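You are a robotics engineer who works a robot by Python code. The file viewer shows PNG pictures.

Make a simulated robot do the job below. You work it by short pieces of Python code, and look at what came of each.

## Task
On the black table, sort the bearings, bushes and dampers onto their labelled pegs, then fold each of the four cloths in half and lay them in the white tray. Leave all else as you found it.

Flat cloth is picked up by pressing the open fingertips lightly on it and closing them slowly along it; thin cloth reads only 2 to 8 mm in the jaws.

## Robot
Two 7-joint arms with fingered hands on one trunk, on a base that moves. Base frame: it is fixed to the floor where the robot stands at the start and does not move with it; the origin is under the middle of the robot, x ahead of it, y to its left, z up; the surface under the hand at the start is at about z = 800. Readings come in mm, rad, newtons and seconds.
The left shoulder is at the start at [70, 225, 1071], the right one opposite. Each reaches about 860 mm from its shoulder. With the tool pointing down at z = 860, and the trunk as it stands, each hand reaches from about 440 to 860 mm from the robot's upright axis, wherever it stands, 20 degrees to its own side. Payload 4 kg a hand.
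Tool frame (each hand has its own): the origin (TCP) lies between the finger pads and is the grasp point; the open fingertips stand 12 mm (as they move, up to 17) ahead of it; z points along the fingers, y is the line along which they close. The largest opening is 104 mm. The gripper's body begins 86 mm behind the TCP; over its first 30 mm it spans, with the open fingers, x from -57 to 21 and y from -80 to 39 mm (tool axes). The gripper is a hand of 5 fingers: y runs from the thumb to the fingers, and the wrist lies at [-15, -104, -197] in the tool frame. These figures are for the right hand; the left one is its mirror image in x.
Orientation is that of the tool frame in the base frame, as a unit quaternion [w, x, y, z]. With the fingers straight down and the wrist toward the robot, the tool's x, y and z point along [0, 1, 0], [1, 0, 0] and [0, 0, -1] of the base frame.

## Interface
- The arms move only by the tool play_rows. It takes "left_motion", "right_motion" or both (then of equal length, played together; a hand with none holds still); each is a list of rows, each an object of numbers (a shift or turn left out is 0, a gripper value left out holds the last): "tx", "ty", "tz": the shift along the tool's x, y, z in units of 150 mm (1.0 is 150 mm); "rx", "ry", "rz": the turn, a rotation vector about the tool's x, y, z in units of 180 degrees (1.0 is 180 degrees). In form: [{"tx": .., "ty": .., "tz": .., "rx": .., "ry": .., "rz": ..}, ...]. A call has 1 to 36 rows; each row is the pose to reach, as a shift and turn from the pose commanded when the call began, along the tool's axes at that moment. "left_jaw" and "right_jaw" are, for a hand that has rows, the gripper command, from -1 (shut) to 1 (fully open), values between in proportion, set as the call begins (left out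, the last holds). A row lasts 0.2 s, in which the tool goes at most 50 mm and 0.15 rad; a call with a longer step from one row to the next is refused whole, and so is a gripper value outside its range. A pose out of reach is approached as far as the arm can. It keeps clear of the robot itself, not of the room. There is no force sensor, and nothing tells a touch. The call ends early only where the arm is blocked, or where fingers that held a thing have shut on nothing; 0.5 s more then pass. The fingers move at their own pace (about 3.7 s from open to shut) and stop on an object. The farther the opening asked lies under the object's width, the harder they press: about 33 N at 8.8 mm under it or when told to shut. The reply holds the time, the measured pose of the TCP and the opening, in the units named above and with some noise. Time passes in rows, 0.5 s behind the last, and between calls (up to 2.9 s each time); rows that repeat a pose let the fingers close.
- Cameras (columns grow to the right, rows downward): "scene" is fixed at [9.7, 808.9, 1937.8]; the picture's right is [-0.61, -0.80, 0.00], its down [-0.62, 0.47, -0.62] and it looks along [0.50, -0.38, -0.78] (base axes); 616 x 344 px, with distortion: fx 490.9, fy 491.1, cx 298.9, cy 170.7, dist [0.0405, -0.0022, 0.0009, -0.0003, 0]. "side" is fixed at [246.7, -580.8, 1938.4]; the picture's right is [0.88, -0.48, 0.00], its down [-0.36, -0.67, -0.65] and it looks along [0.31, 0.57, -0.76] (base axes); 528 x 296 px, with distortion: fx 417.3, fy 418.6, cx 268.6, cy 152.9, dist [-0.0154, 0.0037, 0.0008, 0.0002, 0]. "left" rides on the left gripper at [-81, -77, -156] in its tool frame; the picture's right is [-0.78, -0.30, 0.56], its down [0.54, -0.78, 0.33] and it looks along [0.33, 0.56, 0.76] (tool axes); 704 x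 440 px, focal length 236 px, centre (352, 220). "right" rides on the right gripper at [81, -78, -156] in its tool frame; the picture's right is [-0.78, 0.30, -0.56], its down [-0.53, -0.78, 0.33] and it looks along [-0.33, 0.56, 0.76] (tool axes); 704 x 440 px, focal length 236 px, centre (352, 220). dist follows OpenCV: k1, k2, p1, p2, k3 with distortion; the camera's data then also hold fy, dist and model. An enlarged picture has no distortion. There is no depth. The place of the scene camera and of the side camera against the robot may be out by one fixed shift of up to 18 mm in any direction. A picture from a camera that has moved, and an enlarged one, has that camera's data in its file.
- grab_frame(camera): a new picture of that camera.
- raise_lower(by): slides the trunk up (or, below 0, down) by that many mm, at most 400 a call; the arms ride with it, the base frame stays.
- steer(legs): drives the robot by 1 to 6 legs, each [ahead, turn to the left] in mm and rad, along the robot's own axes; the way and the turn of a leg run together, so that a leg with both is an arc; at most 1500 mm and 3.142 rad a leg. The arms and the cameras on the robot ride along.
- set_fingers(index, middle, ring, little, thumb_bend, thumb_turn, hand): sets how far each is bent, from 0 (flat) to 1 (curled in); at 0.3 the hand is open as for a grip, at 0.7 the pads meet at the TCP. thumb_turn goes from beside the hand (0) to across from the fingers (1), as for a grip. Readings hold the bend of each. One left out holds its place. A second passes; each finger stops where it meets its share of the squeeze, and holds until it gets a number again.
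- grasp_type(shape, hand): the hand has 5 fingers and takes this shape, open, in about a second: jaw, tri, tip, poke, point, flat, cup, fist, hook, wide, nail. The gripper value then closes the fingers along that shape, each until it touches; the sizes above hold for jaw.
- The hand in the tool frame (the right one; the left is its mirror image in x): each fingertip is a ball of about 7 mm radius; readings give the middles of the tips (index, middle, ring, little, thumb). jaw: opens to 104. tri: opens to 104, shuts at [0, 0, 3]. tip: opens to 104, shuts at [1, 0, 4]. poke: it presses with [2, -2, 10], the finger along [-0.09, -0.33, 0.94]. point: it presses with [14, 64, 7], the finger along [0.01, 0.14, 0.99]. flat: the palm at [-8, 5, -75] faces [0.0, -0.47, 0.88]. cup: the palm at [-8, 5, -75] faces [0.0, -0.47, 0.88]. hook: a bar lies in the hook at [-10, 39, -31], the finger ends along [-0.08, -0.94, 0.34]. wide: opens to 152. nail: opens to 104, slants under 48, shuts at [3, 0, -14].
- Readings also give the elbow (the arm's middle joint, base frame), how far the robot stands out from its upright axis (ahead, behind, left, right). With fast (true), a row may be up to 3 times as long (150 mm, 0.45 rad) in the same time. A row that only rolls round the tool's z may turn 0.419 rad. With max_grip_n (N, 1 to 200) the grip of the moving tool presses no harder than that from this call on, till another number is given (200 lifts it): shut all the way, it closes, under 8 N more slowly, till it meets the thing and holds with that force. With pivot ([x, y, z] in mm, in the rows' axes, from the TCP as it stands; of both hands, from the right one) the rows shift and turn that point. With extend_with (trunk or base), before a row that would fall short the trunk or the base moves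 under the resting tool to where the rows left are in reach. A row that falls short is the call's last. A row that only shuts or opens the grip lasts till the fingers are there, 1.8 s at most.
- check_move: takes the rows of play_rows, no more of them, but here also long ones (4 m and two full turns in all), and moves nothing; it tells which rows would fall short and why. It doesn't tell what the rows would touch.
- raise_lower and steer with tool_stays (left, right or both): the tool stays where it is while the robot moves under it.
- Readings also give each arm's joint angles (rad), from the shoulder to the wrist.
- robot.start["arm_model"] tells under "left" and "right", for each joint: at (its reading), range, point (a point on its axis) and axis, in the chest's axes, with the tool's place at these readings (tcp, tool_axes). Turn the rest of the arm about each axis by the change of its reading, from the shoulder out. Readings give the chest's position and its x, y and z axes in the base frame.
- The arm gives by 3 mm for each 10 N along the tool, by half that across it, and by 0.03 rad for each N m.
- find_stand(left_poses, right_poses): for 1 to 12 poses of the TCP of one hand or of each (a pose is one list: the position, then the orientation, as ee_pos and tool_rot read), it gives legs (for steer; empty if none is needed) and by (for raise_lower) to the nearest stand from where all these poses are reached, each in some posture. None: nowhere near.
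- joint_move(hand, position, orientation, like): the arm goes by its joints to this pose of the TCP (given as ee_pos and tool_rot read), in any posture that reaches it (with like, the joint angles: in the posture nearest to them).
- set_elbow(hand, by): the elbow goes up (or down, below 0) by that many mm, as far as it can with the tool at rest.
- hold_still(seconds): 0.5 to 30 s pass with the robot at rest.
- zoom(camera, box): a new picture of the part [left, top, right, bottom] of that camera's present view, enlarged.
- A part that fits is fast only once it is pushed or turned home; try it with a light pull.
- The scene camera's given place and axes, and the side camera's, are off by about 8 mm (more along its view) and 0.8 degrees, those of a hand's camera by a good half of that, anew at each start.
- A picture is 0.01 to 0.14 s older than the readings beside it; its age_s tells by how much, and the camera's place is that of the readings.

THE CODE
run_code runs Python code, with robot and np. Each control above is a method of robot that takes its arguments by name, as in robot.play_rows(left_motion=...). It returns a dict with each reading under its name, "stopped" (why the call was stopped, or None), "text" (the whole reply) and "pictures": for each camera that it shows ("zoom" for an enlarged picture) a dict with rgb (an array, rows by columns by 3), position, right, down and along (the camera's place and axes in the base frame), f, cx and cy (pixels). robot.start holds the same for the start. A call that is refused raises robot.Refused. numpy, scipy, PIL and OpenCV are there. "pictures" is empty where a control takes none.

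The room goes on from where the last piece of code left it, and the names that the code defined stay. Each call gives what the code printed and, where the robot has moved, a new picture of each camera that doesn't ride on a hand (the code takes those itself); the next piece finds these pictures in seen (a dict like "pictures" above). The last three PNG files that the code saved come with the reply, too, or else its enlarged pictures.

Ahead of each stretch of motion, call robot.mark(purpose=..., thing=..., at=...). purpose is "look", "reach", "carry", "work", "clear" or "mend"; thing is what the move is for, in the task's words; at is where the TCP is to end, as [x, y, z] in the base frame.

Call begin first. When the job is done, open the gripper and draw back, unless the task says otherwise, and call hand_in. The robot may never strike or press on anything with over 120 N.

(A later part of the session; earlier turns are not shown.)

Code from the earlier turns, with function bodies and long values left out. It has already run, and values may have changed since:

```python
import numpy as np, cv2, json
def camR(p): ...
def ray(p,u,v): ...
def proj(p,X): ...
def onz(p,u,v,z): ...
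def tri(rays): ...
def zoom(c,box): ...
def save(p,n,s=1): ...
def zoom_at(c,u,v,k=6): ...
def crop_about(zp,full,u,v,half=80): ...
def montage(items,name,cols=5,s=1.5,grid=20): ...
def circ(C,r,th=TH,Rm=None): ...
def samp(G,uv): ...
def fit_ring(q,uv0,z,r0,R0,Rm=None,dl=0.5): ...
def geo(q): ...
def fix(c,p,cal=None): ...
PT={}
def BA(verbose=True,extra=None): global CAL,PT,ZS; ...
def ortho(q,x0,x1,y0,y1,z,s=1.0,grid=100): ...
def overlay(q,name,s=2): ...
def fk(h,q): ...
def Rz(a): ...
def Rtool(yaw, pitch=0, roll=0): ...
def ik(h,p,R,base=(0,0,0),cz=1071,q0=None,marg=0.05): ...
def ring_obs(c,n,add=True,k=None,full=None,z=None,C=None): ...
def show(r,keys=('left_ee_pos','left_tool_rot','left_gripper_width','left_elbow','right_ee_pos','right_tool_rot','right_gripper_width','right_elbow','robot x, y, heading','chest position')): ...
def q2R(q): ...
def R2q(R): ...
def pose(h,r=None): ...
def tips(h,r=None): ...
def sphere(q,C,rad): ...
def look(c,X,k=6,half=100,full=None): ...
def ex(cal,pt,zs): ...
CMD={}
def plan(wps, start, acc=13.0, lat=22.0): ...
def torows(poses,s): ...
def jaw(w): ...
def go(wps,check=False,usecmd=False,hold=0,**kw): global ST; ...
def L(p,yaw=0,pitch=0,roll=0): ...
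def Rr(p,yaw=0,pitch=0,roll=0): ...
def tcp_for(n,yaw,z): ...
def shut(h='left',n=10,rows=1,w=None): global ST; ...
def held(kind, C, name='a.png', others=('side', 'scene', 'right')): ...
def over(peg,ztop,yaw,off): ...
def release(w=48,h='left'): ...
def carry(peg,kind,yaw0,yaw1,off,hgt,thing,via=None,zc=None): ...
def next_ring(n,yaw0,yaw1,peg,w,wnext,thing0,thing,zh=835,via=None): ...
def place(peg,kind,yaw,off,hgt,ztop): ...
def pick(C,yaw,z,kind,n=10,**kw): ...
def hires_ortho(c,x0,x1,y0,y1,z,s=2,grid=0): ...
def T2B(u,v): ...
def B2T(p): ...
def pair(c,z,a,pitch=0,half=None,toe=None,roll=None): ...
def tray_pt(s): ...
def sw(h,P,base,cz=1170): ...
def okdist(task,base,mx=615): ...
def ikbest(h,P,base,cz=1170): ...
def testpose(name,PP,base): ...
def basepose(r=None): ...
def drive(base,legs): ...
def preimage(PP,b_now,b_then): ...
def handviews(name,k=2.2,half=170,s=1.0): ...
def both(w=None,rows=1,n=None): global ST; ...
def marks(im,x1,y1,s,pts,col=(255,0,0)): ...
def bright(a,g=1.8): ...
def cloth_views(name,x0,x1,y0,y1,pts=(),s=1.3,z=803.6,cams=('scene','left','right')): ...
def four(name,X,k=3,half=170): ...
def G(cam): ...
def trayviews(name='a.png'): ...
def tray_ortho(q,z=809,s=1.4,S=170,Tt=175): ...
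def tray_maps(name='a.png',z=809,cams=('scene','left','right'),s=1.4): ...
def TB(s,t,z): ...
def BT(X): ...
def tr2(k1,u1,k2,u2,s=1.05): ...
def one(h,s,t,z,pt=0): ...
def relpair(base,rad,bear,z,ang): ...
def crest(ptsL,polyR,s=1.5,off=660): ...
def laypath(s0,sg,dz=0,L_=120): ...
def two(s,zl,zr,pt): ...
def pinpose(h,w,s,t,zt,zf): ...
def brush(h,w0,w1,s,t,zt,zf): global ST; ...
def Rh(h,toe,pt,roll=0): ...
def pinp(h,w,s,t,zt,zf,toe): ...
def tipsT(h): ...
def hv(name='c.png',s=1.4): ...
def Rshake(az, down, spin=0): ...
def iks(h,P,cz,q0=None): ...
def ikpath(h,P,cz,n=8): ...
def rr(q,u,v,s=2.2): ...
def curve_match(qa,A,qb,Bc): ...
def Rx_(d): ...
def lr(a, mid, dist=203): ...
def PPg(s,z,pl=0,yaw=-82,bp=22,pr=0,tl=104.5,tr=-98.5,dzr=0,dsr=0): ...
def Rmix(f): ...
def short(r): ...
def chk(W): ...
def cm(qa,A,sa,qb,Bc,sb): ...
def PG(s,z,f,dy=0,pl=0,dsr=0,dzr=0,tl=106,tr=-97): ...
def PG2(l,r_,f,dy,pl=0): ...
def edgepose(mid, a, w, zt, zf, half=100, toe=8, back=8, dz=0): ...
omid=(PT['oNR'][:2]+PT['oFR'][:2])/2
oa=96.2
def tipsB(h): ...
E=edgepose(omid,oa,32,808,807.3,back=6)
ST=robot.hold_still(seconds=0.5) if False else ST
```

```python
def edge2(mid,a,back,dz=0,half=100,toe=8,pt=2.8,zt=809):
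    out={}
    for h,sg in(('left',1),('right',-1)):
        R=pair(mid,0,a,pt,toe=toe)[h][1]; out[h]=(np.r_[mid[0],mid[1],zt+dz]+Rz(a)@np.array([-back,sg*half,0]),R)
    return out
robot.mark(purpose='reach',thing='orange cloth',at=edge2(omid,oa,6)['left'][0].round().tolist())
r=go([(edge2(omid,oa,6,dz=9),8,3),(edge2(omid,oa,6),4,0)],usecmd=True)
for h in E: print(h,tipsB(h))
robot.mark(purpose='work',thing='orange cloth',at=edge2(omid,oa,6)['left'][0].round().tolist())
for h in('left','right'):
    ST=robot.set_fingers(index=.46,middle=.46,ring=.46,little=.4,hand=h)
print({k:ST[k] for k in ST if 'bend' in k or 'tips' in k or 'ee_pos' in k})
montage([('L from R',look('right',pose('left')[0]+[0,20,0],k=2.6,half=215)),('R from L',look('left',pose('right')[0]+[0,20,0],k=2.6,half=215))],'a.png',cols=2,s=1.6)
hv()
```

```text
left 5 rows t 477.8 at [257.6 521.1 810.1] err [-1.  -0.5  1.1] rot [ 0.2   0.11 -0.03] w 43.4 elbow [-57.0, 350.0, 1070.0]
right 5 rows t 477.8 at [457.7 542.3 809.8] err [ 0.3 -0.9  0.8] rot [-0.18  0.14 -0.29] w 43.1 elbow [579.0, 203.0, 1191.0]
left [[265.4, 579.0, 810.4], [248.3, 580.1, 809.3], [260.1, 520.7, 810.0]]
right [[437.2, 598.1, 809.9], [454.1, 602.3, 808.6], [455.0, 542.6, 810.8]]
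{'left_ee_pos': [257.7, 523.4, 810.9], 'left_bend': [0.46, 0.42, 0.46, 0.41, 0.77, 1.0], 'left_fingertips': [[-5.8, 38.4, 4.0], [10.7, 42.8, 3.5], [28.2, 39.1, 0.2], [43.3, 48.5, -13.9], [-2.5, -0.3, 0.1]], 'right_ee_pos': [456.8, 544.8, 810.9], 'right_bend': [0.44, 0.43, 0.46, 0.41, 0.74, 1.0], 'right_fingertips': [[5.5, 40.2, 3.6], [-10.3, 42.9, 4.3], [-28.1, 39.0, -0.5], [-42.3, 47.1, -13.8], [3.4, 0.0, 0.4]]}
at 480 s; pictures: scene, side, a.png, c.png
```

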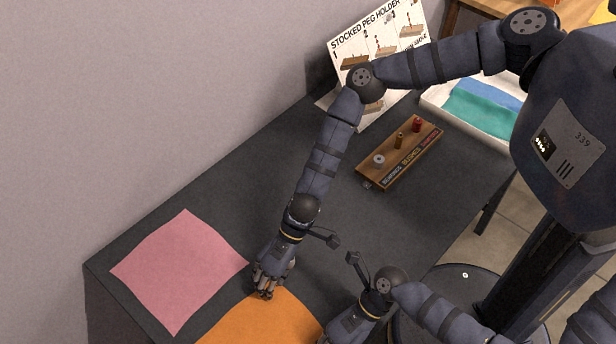

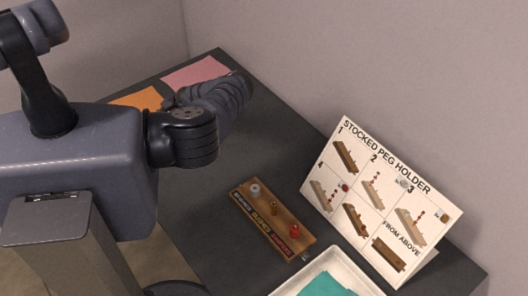

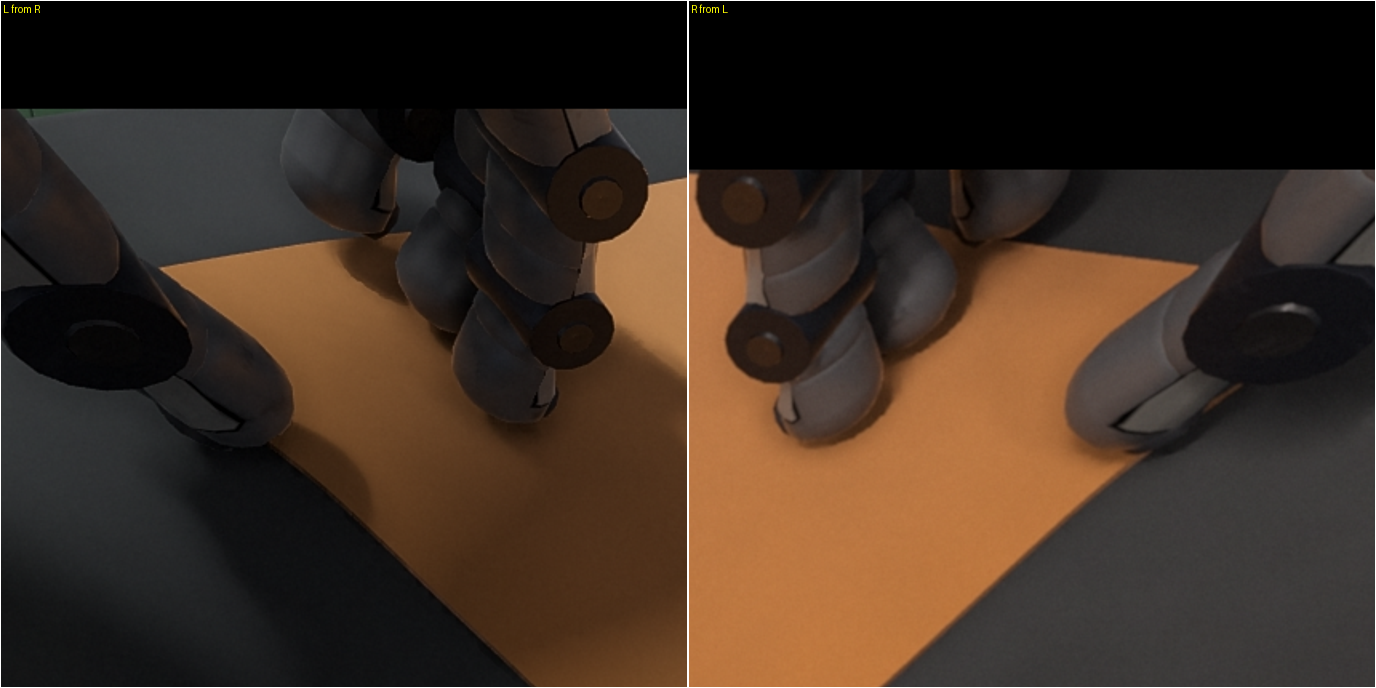

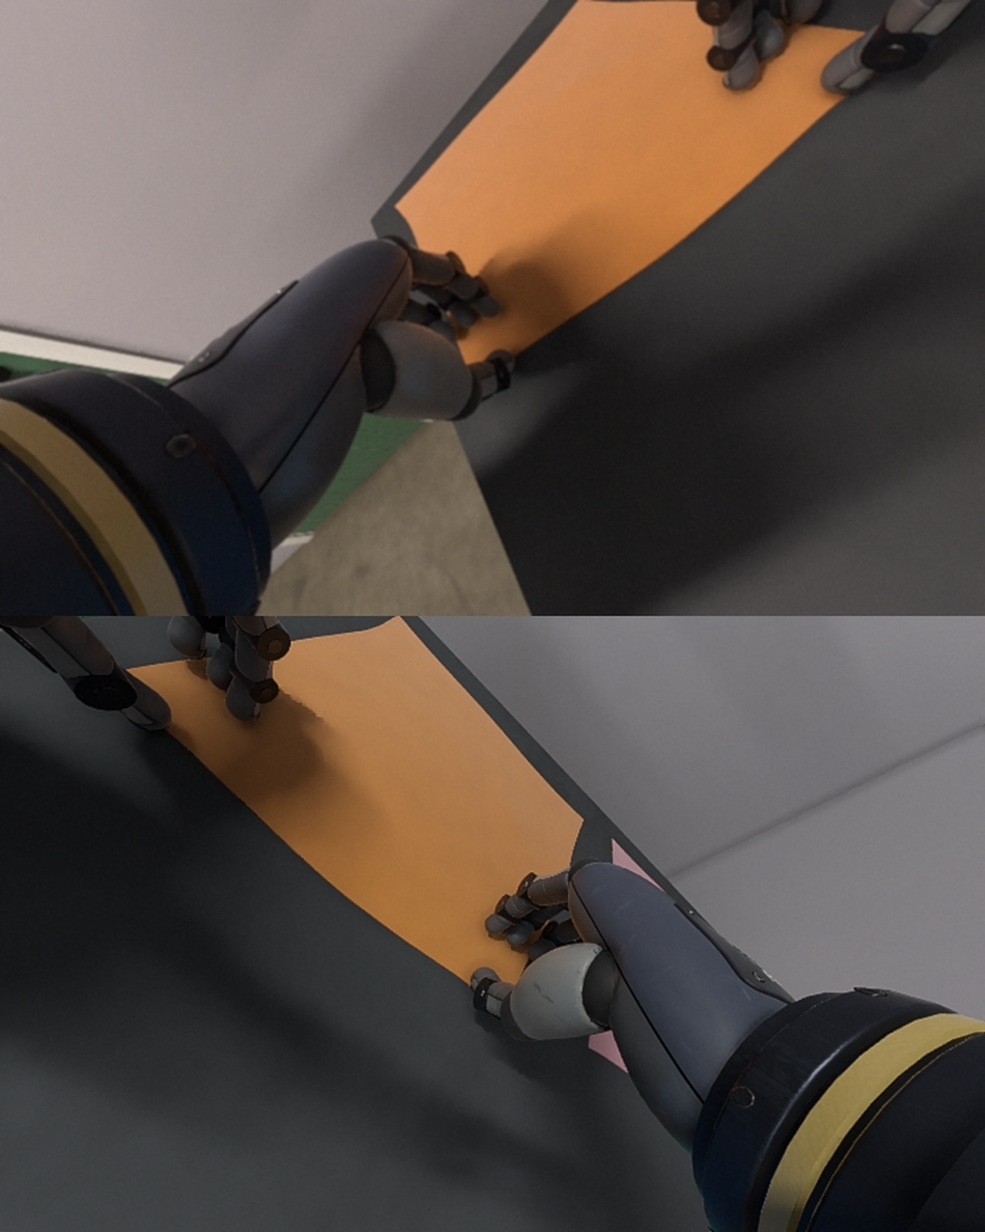

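```python
robot.mark(purpose='work',thing='orange cloth',at=edge2(omid,oa,3)['left'][0].round().tolist())
r=go([(edge2(omid,oa,3,pt=6.5,zt=807.3),4,0)],usecmd=True)
for h in E: print(h,tipsB(h))
for h in('left','right'):
    ST=robot.set_fingers(index=.57,middle=.57,ring=.57,little=.45,hand=h)
print({k:ST[k] for k in ST if 'bend' in k or 'tips' in k or 'ee_pos' in k})
montage([('L from R',look('right',pose('left')[0]+[0,15,0],k=3,half=215)),('R from L',look('left',pose('right')[0]+[0,15,0],k=3,half=215))],'a.png',cols=2,s=1.6)
hv()
```

```text
left 5 rows t 481.9 at [257.8 523.7 808.7] err [-0.4 -0.8  1.4] rot [ 0.31 -0.13  0.18] w 20.1 elbow [-55.0, 346.0, 1067.0]
right 5 rows t 481.9 at [457.1 544.1 810.5] err [ 0.  -2.   3.2] rot [-0.18 -0.15 -0.06] w 23.2 elbow [584.0, 188.0, 1174.0]
left [[264.7, 562.1, 809.2], [247.9, 563.9, 809.3], [260.3, 527.4, 812.1]]
right [[441.5, 579.0, 810.1], [458.6, 583.8, 811.6], [454.1, 544.2, 811.1]]
{'left_ee_pos': [257.7, 525.5, 810.6], 'left_bend': [0.56, 0.51, 0.56, 0.45, 0.76, 1.0], 'left_fingertips': [[-5.2, 25.2, 4.5], [10.6, 31.3, 4.8], [28.0, 26.0, 1.0], [43.1, 41.6, -12.2], [-2.7, 1.1, 0.2]], 'right_ee_pos': [456.8, 544.6, 810.8], 'right_bend': [0.56, 0.55, 0.56, 0.45, 0.76, 1.0], 'right_fingertips': [[6.0, 24.9, 4.1], [-10.7, 25.8, 4.7], [-27.5, 24.5, 0.1], [-42.5, 42.0, -13.3], [1.4, 0.6, -0.2]]}
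at 484 s; pictures: scene, side, a.png, c.png
```

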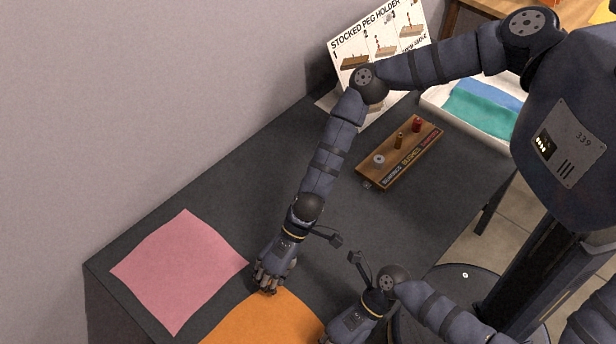

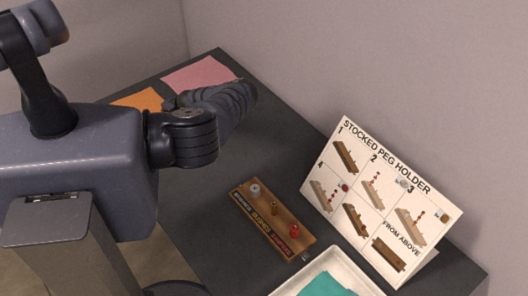

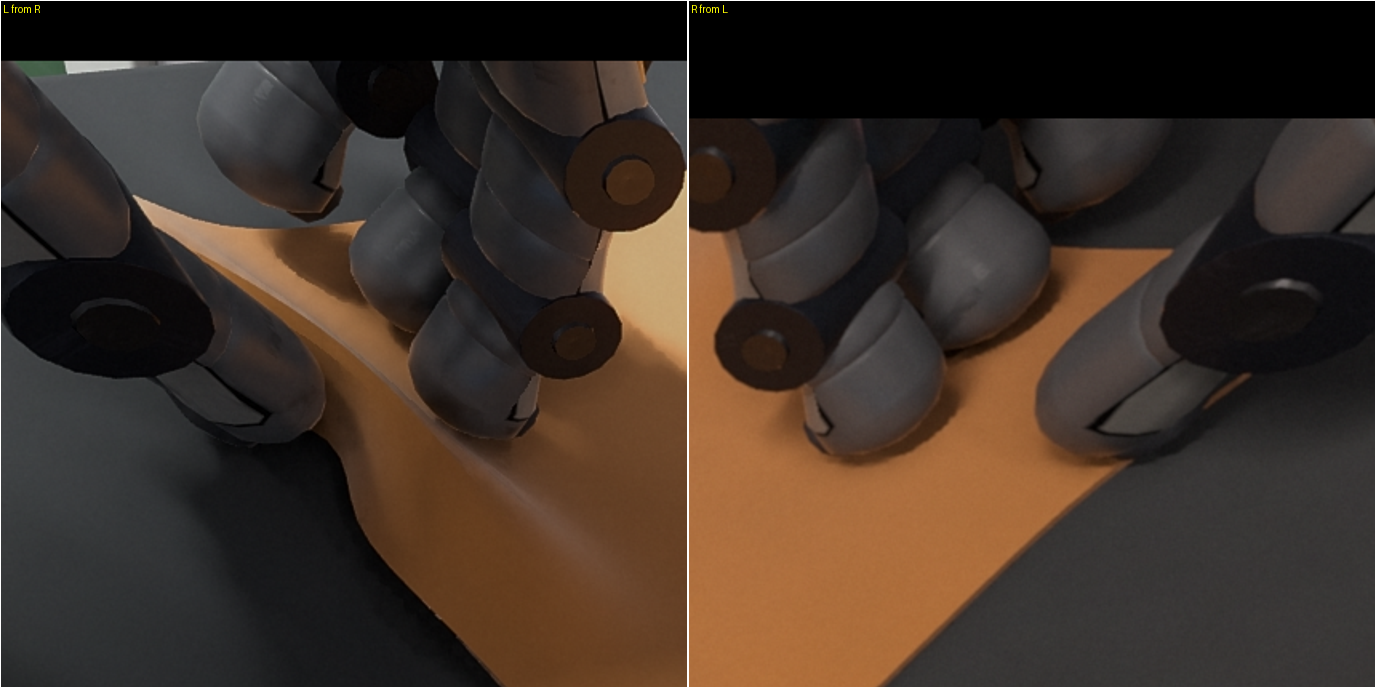

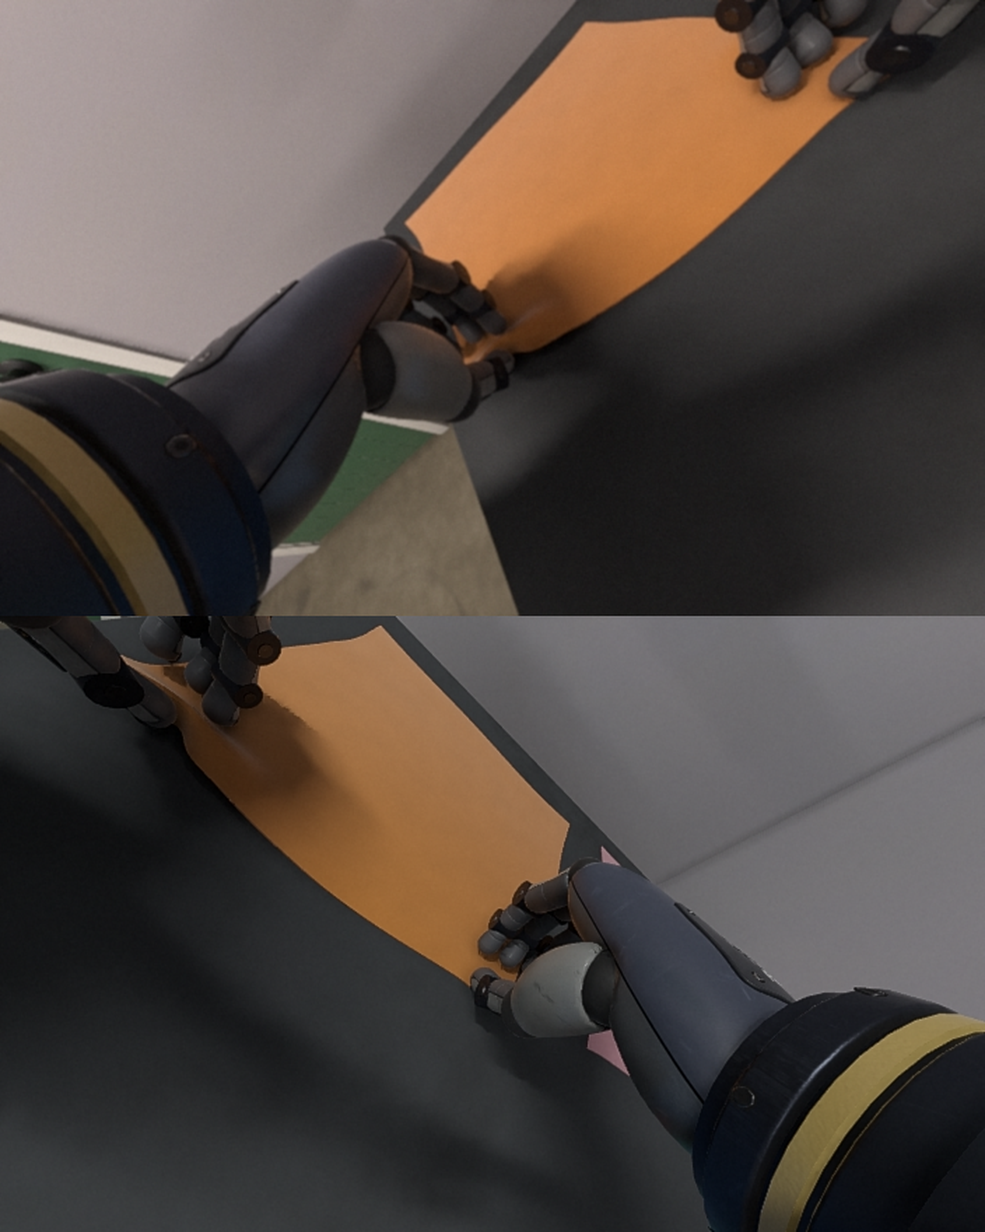

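```python
robot.mark(purpose='mend',thing='orange cloth',at=CMD['right'][0].round().tolist())
ST=robot.set_fingers(index=.38,middle=.38,ring=.38,little=.38,hand='right')
r=go([({'right':edge2(omid,oa,3,pt=2.5,zt=807.3)['right']},4,0)],usecmd=True); print(tipsB('right'))
ST=robot.set_fingers(index=.57,middle=.57,ring=.57,little=.45,hand='right')
print({k:ST[k] for k in ST if 'bend' in k or 'tips' in k or 'ee_pos' in k})
montage([('L from R',look('right',pose('left')[0]+[0,15,0],k=3,half=215)),('R from L',look('left',pose('right')[0]+[0,15,0],k=3,half=215))],'a.png',cols=2,s=1.6)
```

```text
right 6 rows t 487.3 at [457.  545.  810.8] err [-0.1 -1.1  3.5] rot [ 0.24  0.07 -0.18] w 33.5 elbow [576.0, 206.0, 1192.0]
[[439.3, 590.0, 809.4], [456.4, 594.9, 809.8], [454.4, 544.2, 811.3]]
{'left_ee_pos': [257.6, 526.0, 810.4], 'left_bend': [0.56, 0.52, 0.56, 0.45, 0.75, 1.0], 'left_fingertips': [[-5.2, 25.2, 4.5], [10.1, 30.2, 5.2], [28.0, 26.0, 1.0], [43.1, 41.6, -12.2], [-1.5, 2.3, -0.4]], 'right_ee_pos': [456.1, 548.8, 812.1], 'right_bend': [0.55, 0.5, 0.56, 0.45, 0.77, 1.0], 'right_fingertips': [[6.1, 26.6, 4.2], [-11.2, 32.6, 4.5], [-28.2, 26.1, 0.4], [-42.8, 43.7, -13.2], [1.5, 0.3, -0.2]]}
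at 489 s; pictures: scene, side, a.png
```

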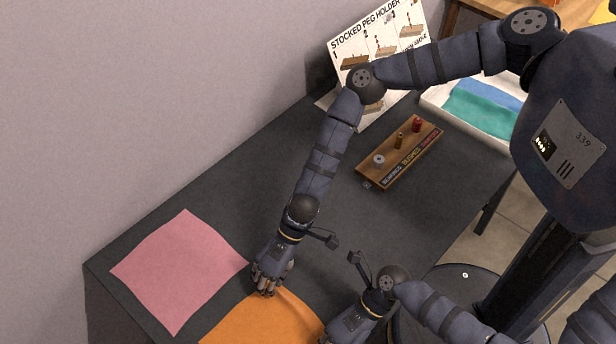

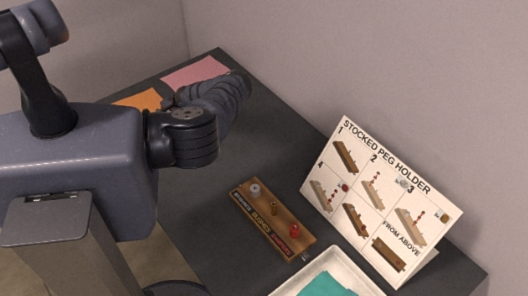

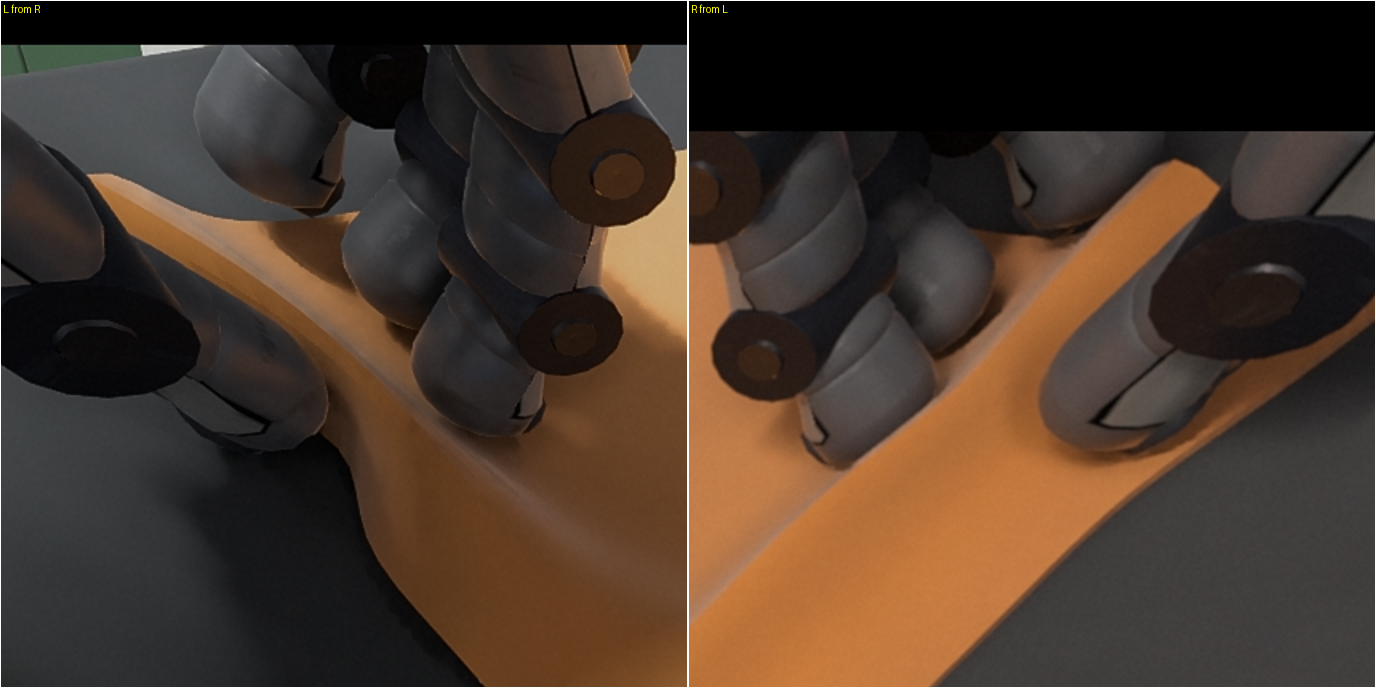

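```python
robot.mark(purpose='work',thing='orange cloth',at=CMD['left'][0].round().tolist())
for h in('left','right'):
    ST=robot.set_fingers(index=.78,middle=.78,ring=.7,little=.6,thumb_bend=.78,hand=h)
print({k:ST[k] for k in ST if 'bend' in k or 'tips' in k or 'ee_pos' in k or 'width' in k})
montage([('L from R',look('right',pose('left')[0]+[0,8,0],k=3,half=215)),('R from L',look('left',pose('right')[0]+[0,8,0],k=3,half=215))],'a.png',cols=2,s=1.6)
```

```text
{'left_ee_pos': [258.3, 524.8, 809.6], 'left_gripper_width': 0.3, 'left_bend': [0.65, 0.77, 0.7, 0.6, 0.74, 1.0], 'left_fingertips': [[-8.1, 15.7, 1.3], [9.9, -5.8, -11.0], [26.8, 7.4, 0.0], [43.5, 23.2, -12.4], [-2.5, 1.5, -0.9]], 'right_ee_pos': [456.2, 547.3, 811.4], 'right_gripper_width': 0.3, 'right_bend': [0.62, 0.73, 0.7, 0.51, 0.78, 1.0], 'right_fingertips': [[8.2, 18.8, 3.4], [-10.6, 5.9, -3.9], [-27.5, 7.8, 0.1], [-44.9, 32.0, -9.3], [5.0, 4.6, -3.2]]}
at 492 s; pictures: scene, side, a.png
```

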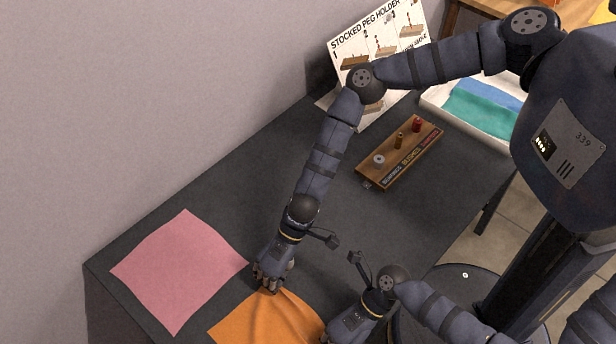

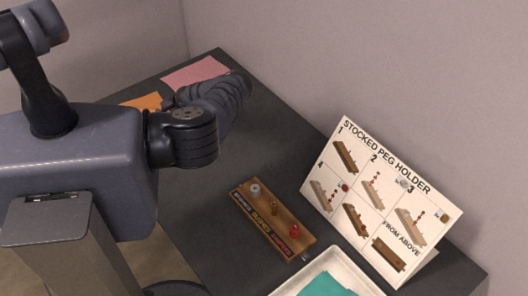

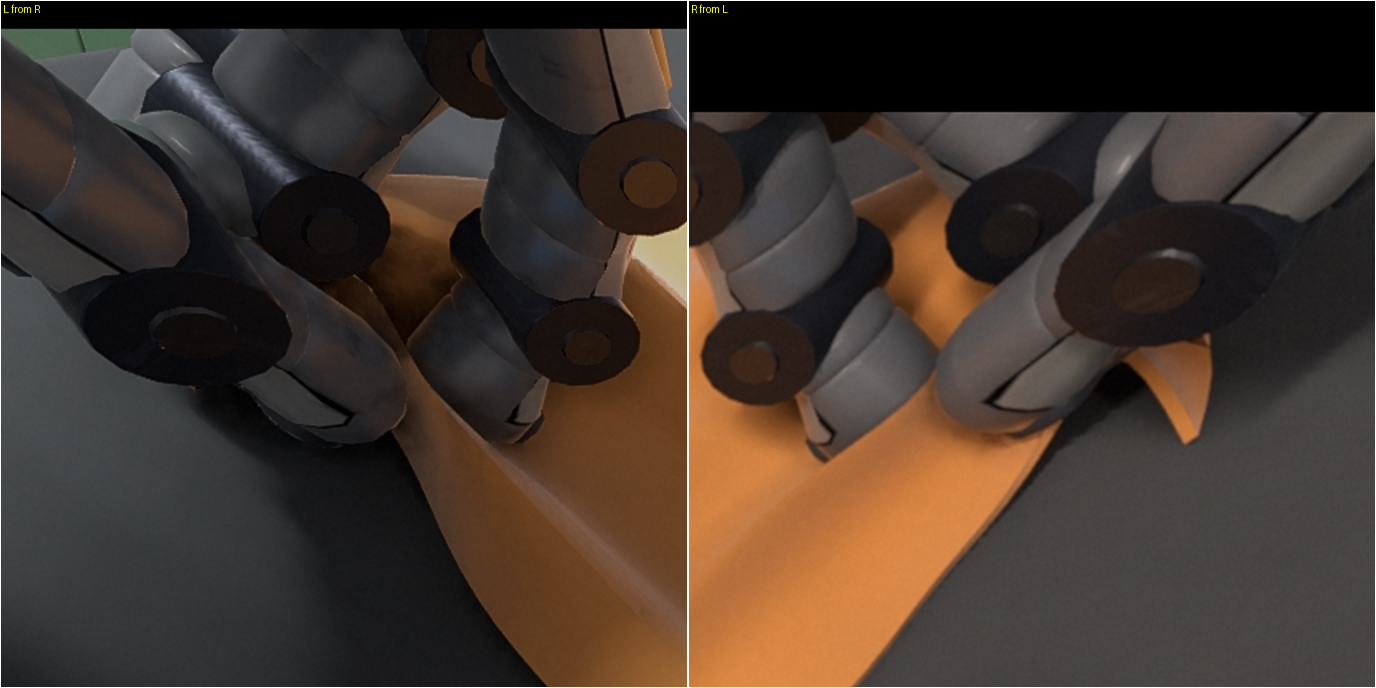

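```python
U={h:(pose(h)[0]+[0,6,36],CMD[h][1]) for h in('left','right')}
robot.mark(purpose='carry',thing='orange cloth',at=U['left'][0].round().tolist())
r=go([(U,6,0)])
print({k:ST[k] for k in ST if 'bend' in k or 'tips' in k})
montage([('L from R',look('right',pose('left')[0]+[0,8,-8],k=2.6,half=215)),('R from L',look('left',pose('right')[0]+[0,8,-8],k=2.6,half=215))],'a.png',cols=2,s=1.6)
hv()
```

```text
left 7 rows t 494.5 at [257.8 531.1 843.4] err [-0.5  0.3 -2.2] rot [-0.37  0.25 -0.25] w 0.0 elbow [-61.0, 360.0, 1079.0]
right 7 rows t 494.5 at [456.4 552.8 843.3] err [ 0.2 -0.5 -4.1] rot [-0.28 -0.35  0.16] w 0.0 elbow [585.0, 211.0, 1217.0]
{'left_bend': [0.67, 0.78, 0.7, 0.6, 0.73, 1.0], 'left_fingertips': [[-7.2, 13.3, 1.6], [10.1, -7.3, -11.5], [26.8, 7.6, 0.3], [43.5, 23.2, -12.4], [-1.8, 1.0, -0.9]], 'right_bend': [0.63, 0.78, 0.7, 0.6, 0.75, 1.0], 'right_fingertips': [[8.3, 16.9, 2.8], [-10.5, -7.0, -11.2], [-27.5, 7.8, 0.1], [-44.2, 24.0, -12.6], [3.7, 4.2, -2.3]]}
at 495 s; pictures: scene, side, a.png, c.png
```

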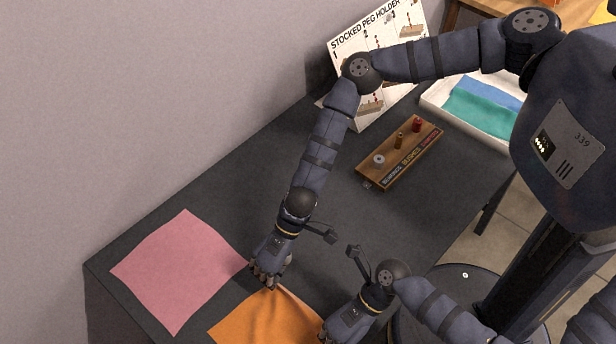

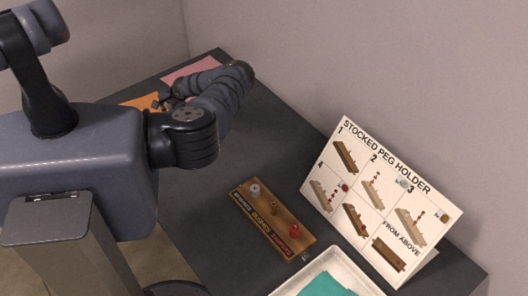

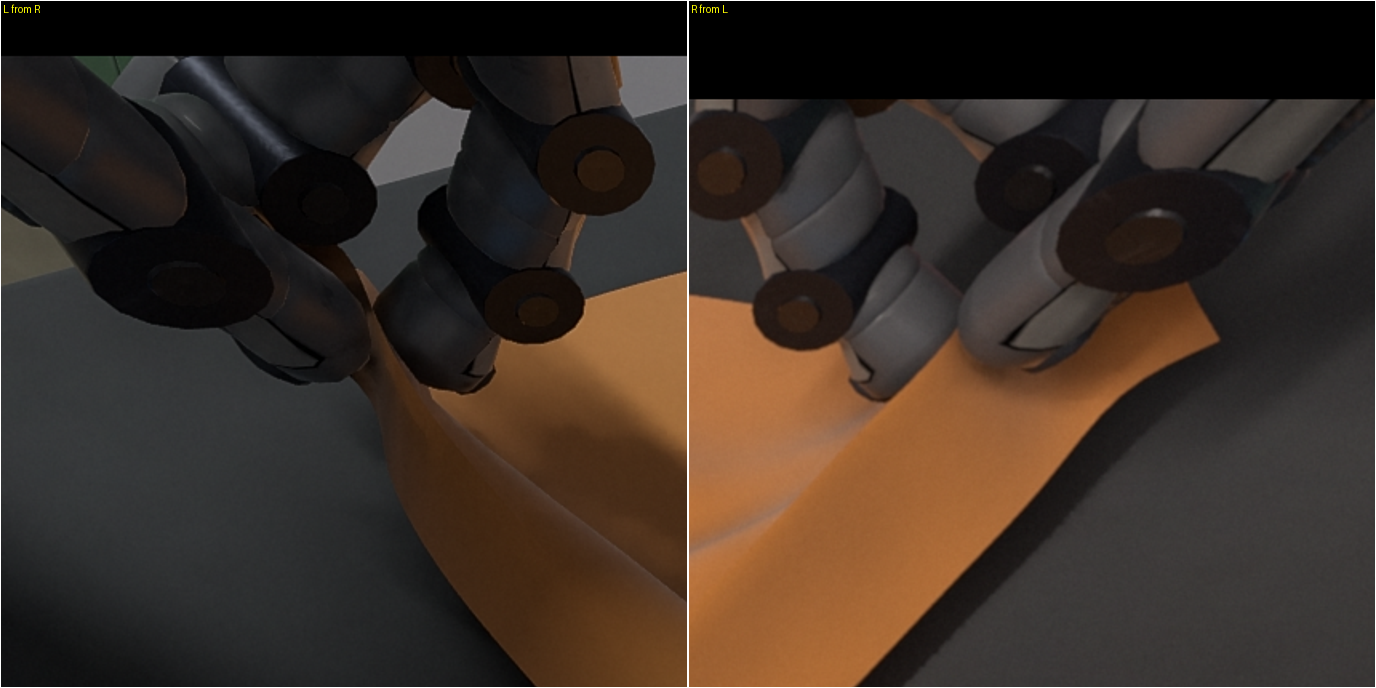

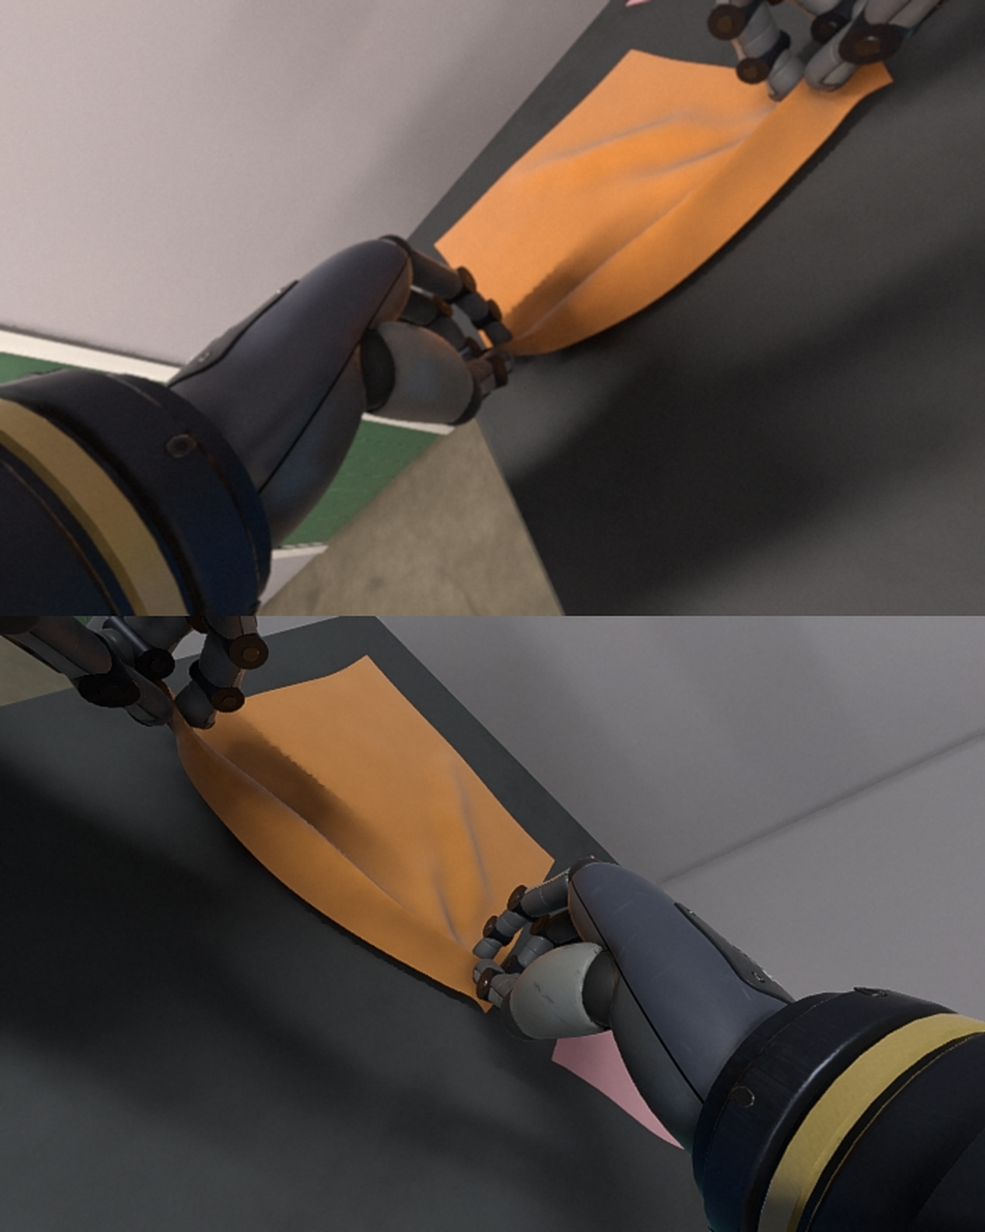

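```python
CMD.clear()
bT=np.array([141.3,-10.5,-48.6])
def PO(s,z,pt=0,tc=8,dzr=-12,dsr=0,half=100,toe=8):
    return {'left':(TB(s,tc+half,z),Rh('left',toe,pt)),'right':(TB(s+dsr,tc-half,z+dzr),Rh('right',toe,pt))}
for s,z,pt in((-190,1160,0),(-190,1160,-12),(-195,1066,-12),(-50,998,0),(175,915,10),(10,835,0)):
    for h in('left','right'):
        q,e,el,m=ikbest(h,PO(s,z,pt)[h],bT,1318); print((s,z,pt),h,q.round(2),round(e,1),round(m,2),el.round())
b1=basepose(); print(b1)
for s,pt in((-190,0),(-190,-12),(-150,0)):
    Cc=preimage(PO(s,1160,pt),b1,bT)
    up=edge2(omid+np.array([-4,35]),oa,0,pt=0,zt=1060)
    print(s,pt,{h:Cc[h][0].round() for h in Cc},chk([(up,14,30),(Cc,20,0)]))
```

```text
(-190, 1160, 0) left [ 0.5   1.37 -0.27  2.24  1.54 -1.22  0.07] 0.0 0.27 [ 632.  261. 1266.]
(-190, 1160, 0) right [ 1.89 -0.25 -1.64  1.94  1.46 -1.87  2.55] 0.0 0.14 [ 293. -369. 1416.]
(-190, 1160, -12) left [-0.39  2.04  0.36  2.14  1.93 -0.85  0.01] 0.0 0.37 [ 625.  221. 1455.]
(-190, 1160, -12) right [ 1.73 -0.13 -1.53  1.95  1.43 -1.86  2.46] 0.0 0.15 [ 277. -411. 1371.]
(-195, 1066, -12) left [ 1.19  1.37 -1.29  2.16  1.44 -1.1   0.11] 0.0 0.35 [ 649.  237. 1293.]
(-195, 1066, -12) right [ 1.48 -0.15 -1.68  1.95  1.17 -1.85  2.48] 0.0 0.16 [ 283. -408. 1288.]
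(-50, 998, 0) left [ 0.56  0.76 -0.56  1.82  1.   -1.21 -0.08] 0.0 0.69 [ 617.  123. 1119.]
(-50, 998, 0) right [ 1.29  0.1  -1.74  1.84  0.71 -1.84  2.15] 0.0 0.17 [ 219. -457. 1223.]
(175, 915, 10) left [ 1.09  0.29 -1.29  0.74  1.47 -0.54 -0.45] 0.0 0.69 [ 603.  -81. 1175.]
(175, 915, 10) right [ 1.07  0.26 -1.57  1.32  0.29 -1.38  1.69] 0.0 0.63 [ 157. -469. 1162.]
(10, 835, 0) left [ 0.96  0.68 -1.49  1.28  1.2  -0.51 -0.03] 0.0 1.08 [ 647.   46. 1165.]
(10, 835, 0) right [ 0.55  0.1  -1.21  1.43 -0.09 -1.54  1.55] 0.0 0.47 [ 126. -357. 1041.]
[141.4        -10.5         69.40841275]
-190 0 {'left': array([  25.,  486., 1160.]), 'right': array([ 149.,  329., 1148.])} (37, 'every row is in reach')
-190 -12 {'left': array([  25.,  486., 1160.]), 'right': array([ 149.,  329., 1148.])} (37, 'every row is in reach')
-150 0 {'left': array([  56.,  510., 1160.]), 'right': array([ 181.,  354., 1148.])} (35, 'every row is in reach')
at 495 s; pictures: scene, side
```

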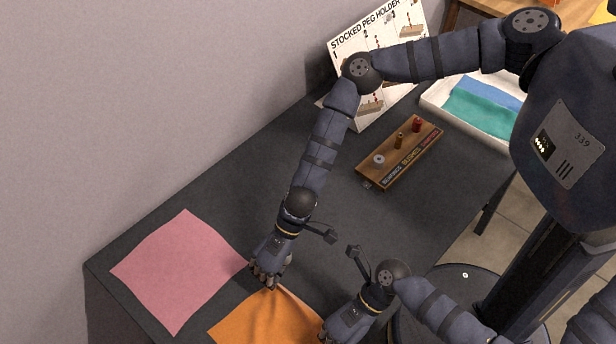

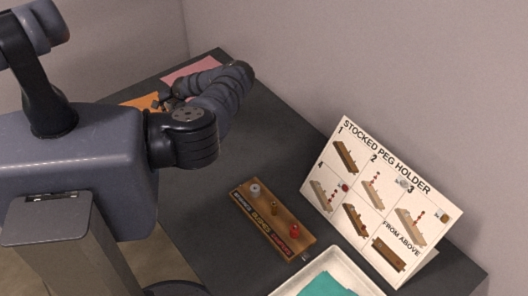

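```python
def PB(c,z,a,dzr=-12,half=100,toe=8,pt=0):
    P_=pair(c,z,a,pt,half=half,toe=toe); P_['right']=(P_['right'][0]+[0,0,dzr],P_['right'][1]); return P_
c0=(pose('left')[0][:2]+pose('right')[0][:2])/2
W=[(PB(c0+[-5,45],930,oa,dzr=-6),12,30),(PB(c0+[-5,40],1040,oa-6),15,30),(PB(c0+[-25,-20],1130,oa-22),17,0)]
robot.mark(purpose='carry',thing='orange cloth',at=W[-1][0]['left'][0].round().tolist())
r=go(W)
print({k:ST[k] for k in ST if 'tips' in k})
montage([('L from R',look('right',pose('left')[0]+[0,8,-8],k=2.6,half=215)),('R from L',look('left',pose('right')[0]+[0,8,-8],k=2.6,half=215))],'a.png',cols=2,s=1.6)
hv()
```

```text
left 24 rows t 500.0 at [ 235.9  548.3 1130. ] err [ 0.  -0.9  0. ] rot [-0.06  0.25  0.26] w 0.0 elbow [-99.0, 436.0, 1196.0]
right 24 rows t 500.0 at [ 428.8  494.6 1118.3] err [ 0.5 -0.1  0.3] rot [-0.35 -0.09  0.23] w 0.0 elbow [632.0, 170.0, 1401.0]
{'left_fingertips': [[-8.2, 13.5, 1.9], [10.1, -7.3, -11.5], [26.8, 7.6, 0.3], [43.5, 23.2, -12.4], [-1.4, 2.0, 0.0]], 'right_fingertips': [[8.3, 16.9, 2.8], [-10.5, -7.0, -11.2], [-27.5, 7.8, 0.1], [-44.2, 24.0, -12.6], [3.7, 4.2, -2.3]]}
at 503 s; pictures: scene, side, a.png, c.png
```

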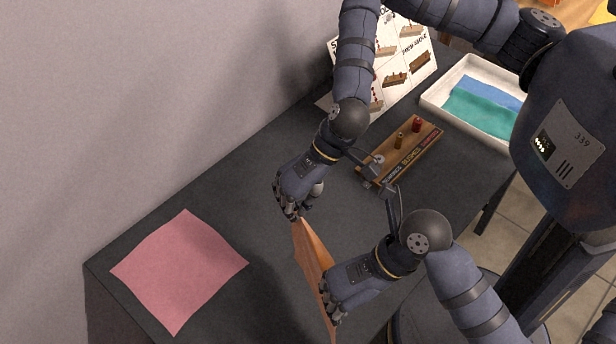

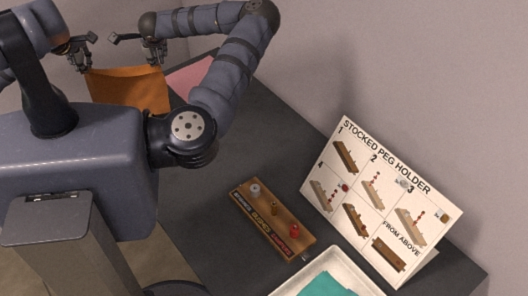

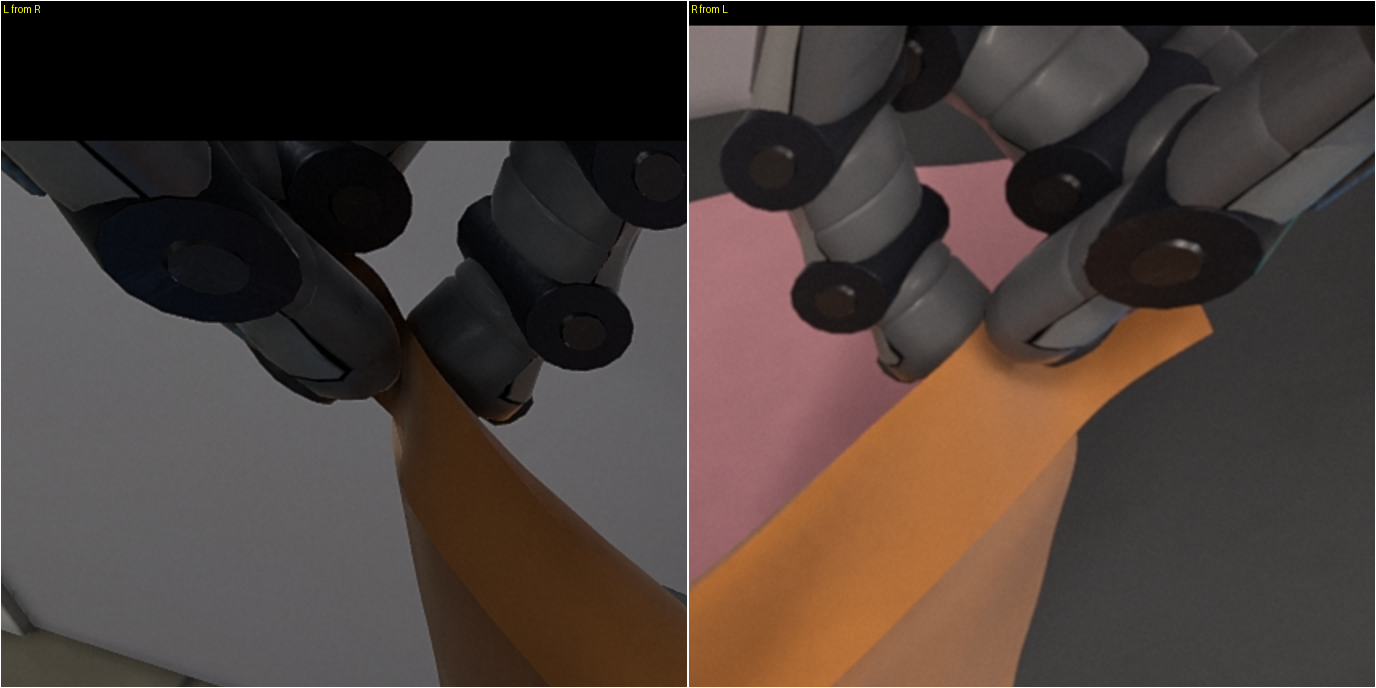

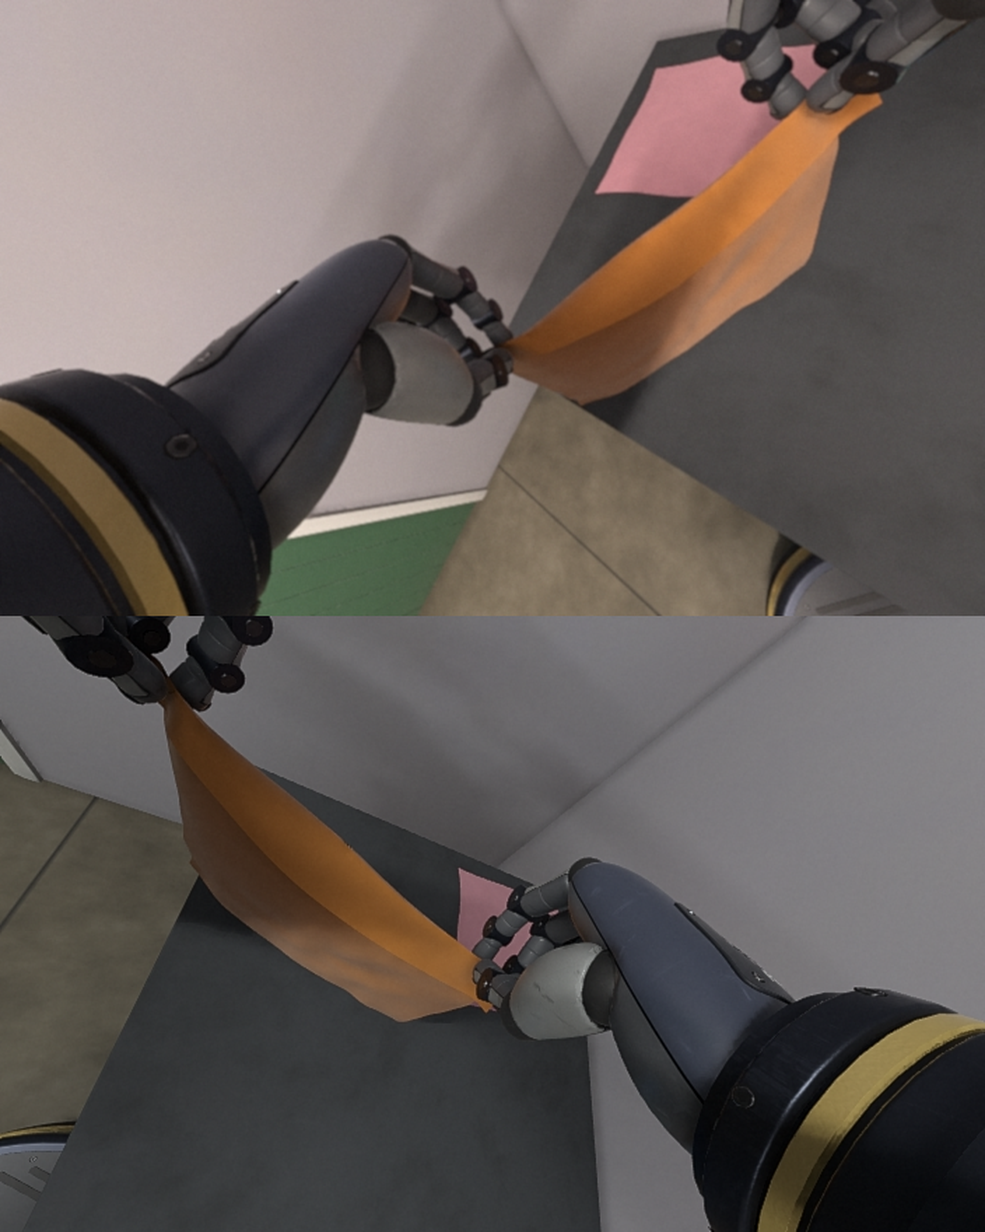

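```python
robot.mark(purpose='carry',thing='orange cloth',at=PO(-190,1070)['left'][0].round().tolist())
ST=robot.steer(legs=[[0,float(np.radians(-47.5-basepose()[2]))]]); show(ST); print(basepose()); CMD.clear()
print(BT(pose('left')[0]),BT(pose('right')[0]))
Wa=[(PO(-150,1112,-5),20,25),(PO(-196,1098,-8),14,15),(PO(-198,1062,-8),12,15),(PO(-130,1036,-5),14,20),(PO(-50,997),14,0)]
print(chk(Wa))
hv()
```

```text
t 508.2 stopped None {'left_ee_pos': [594.9, -351.4, 1130.0], 'left_tool_rot': [-0.001, 0.943, 0.332, 0.002], 'left_gripper_width': 0.0, 'left_elbow': [649.0, -1.0, 1196.0], 'right_ee_pos': [458.9, -498.4, 1117.6], 'right_tool_rot': [-0.002, 0.888, 0.46, 0.001], 'right_gripper_width': 0.0, 'right_elbow': [77.0, -529.0, 1400.0], 'robot x, y, heading': [138.5, -14.7, -0.836], 'chest position': [141.2, -11.1, 1319.5]}
[141.2        -11.1        -47.87778175]
[  10.26679435   31.56521715 1130.        ] [ 130.30119681 -128.73681723 1117.6       ]
(33, 'every row is in reach')
at 509 s; pictures: scene, side, c.png
```

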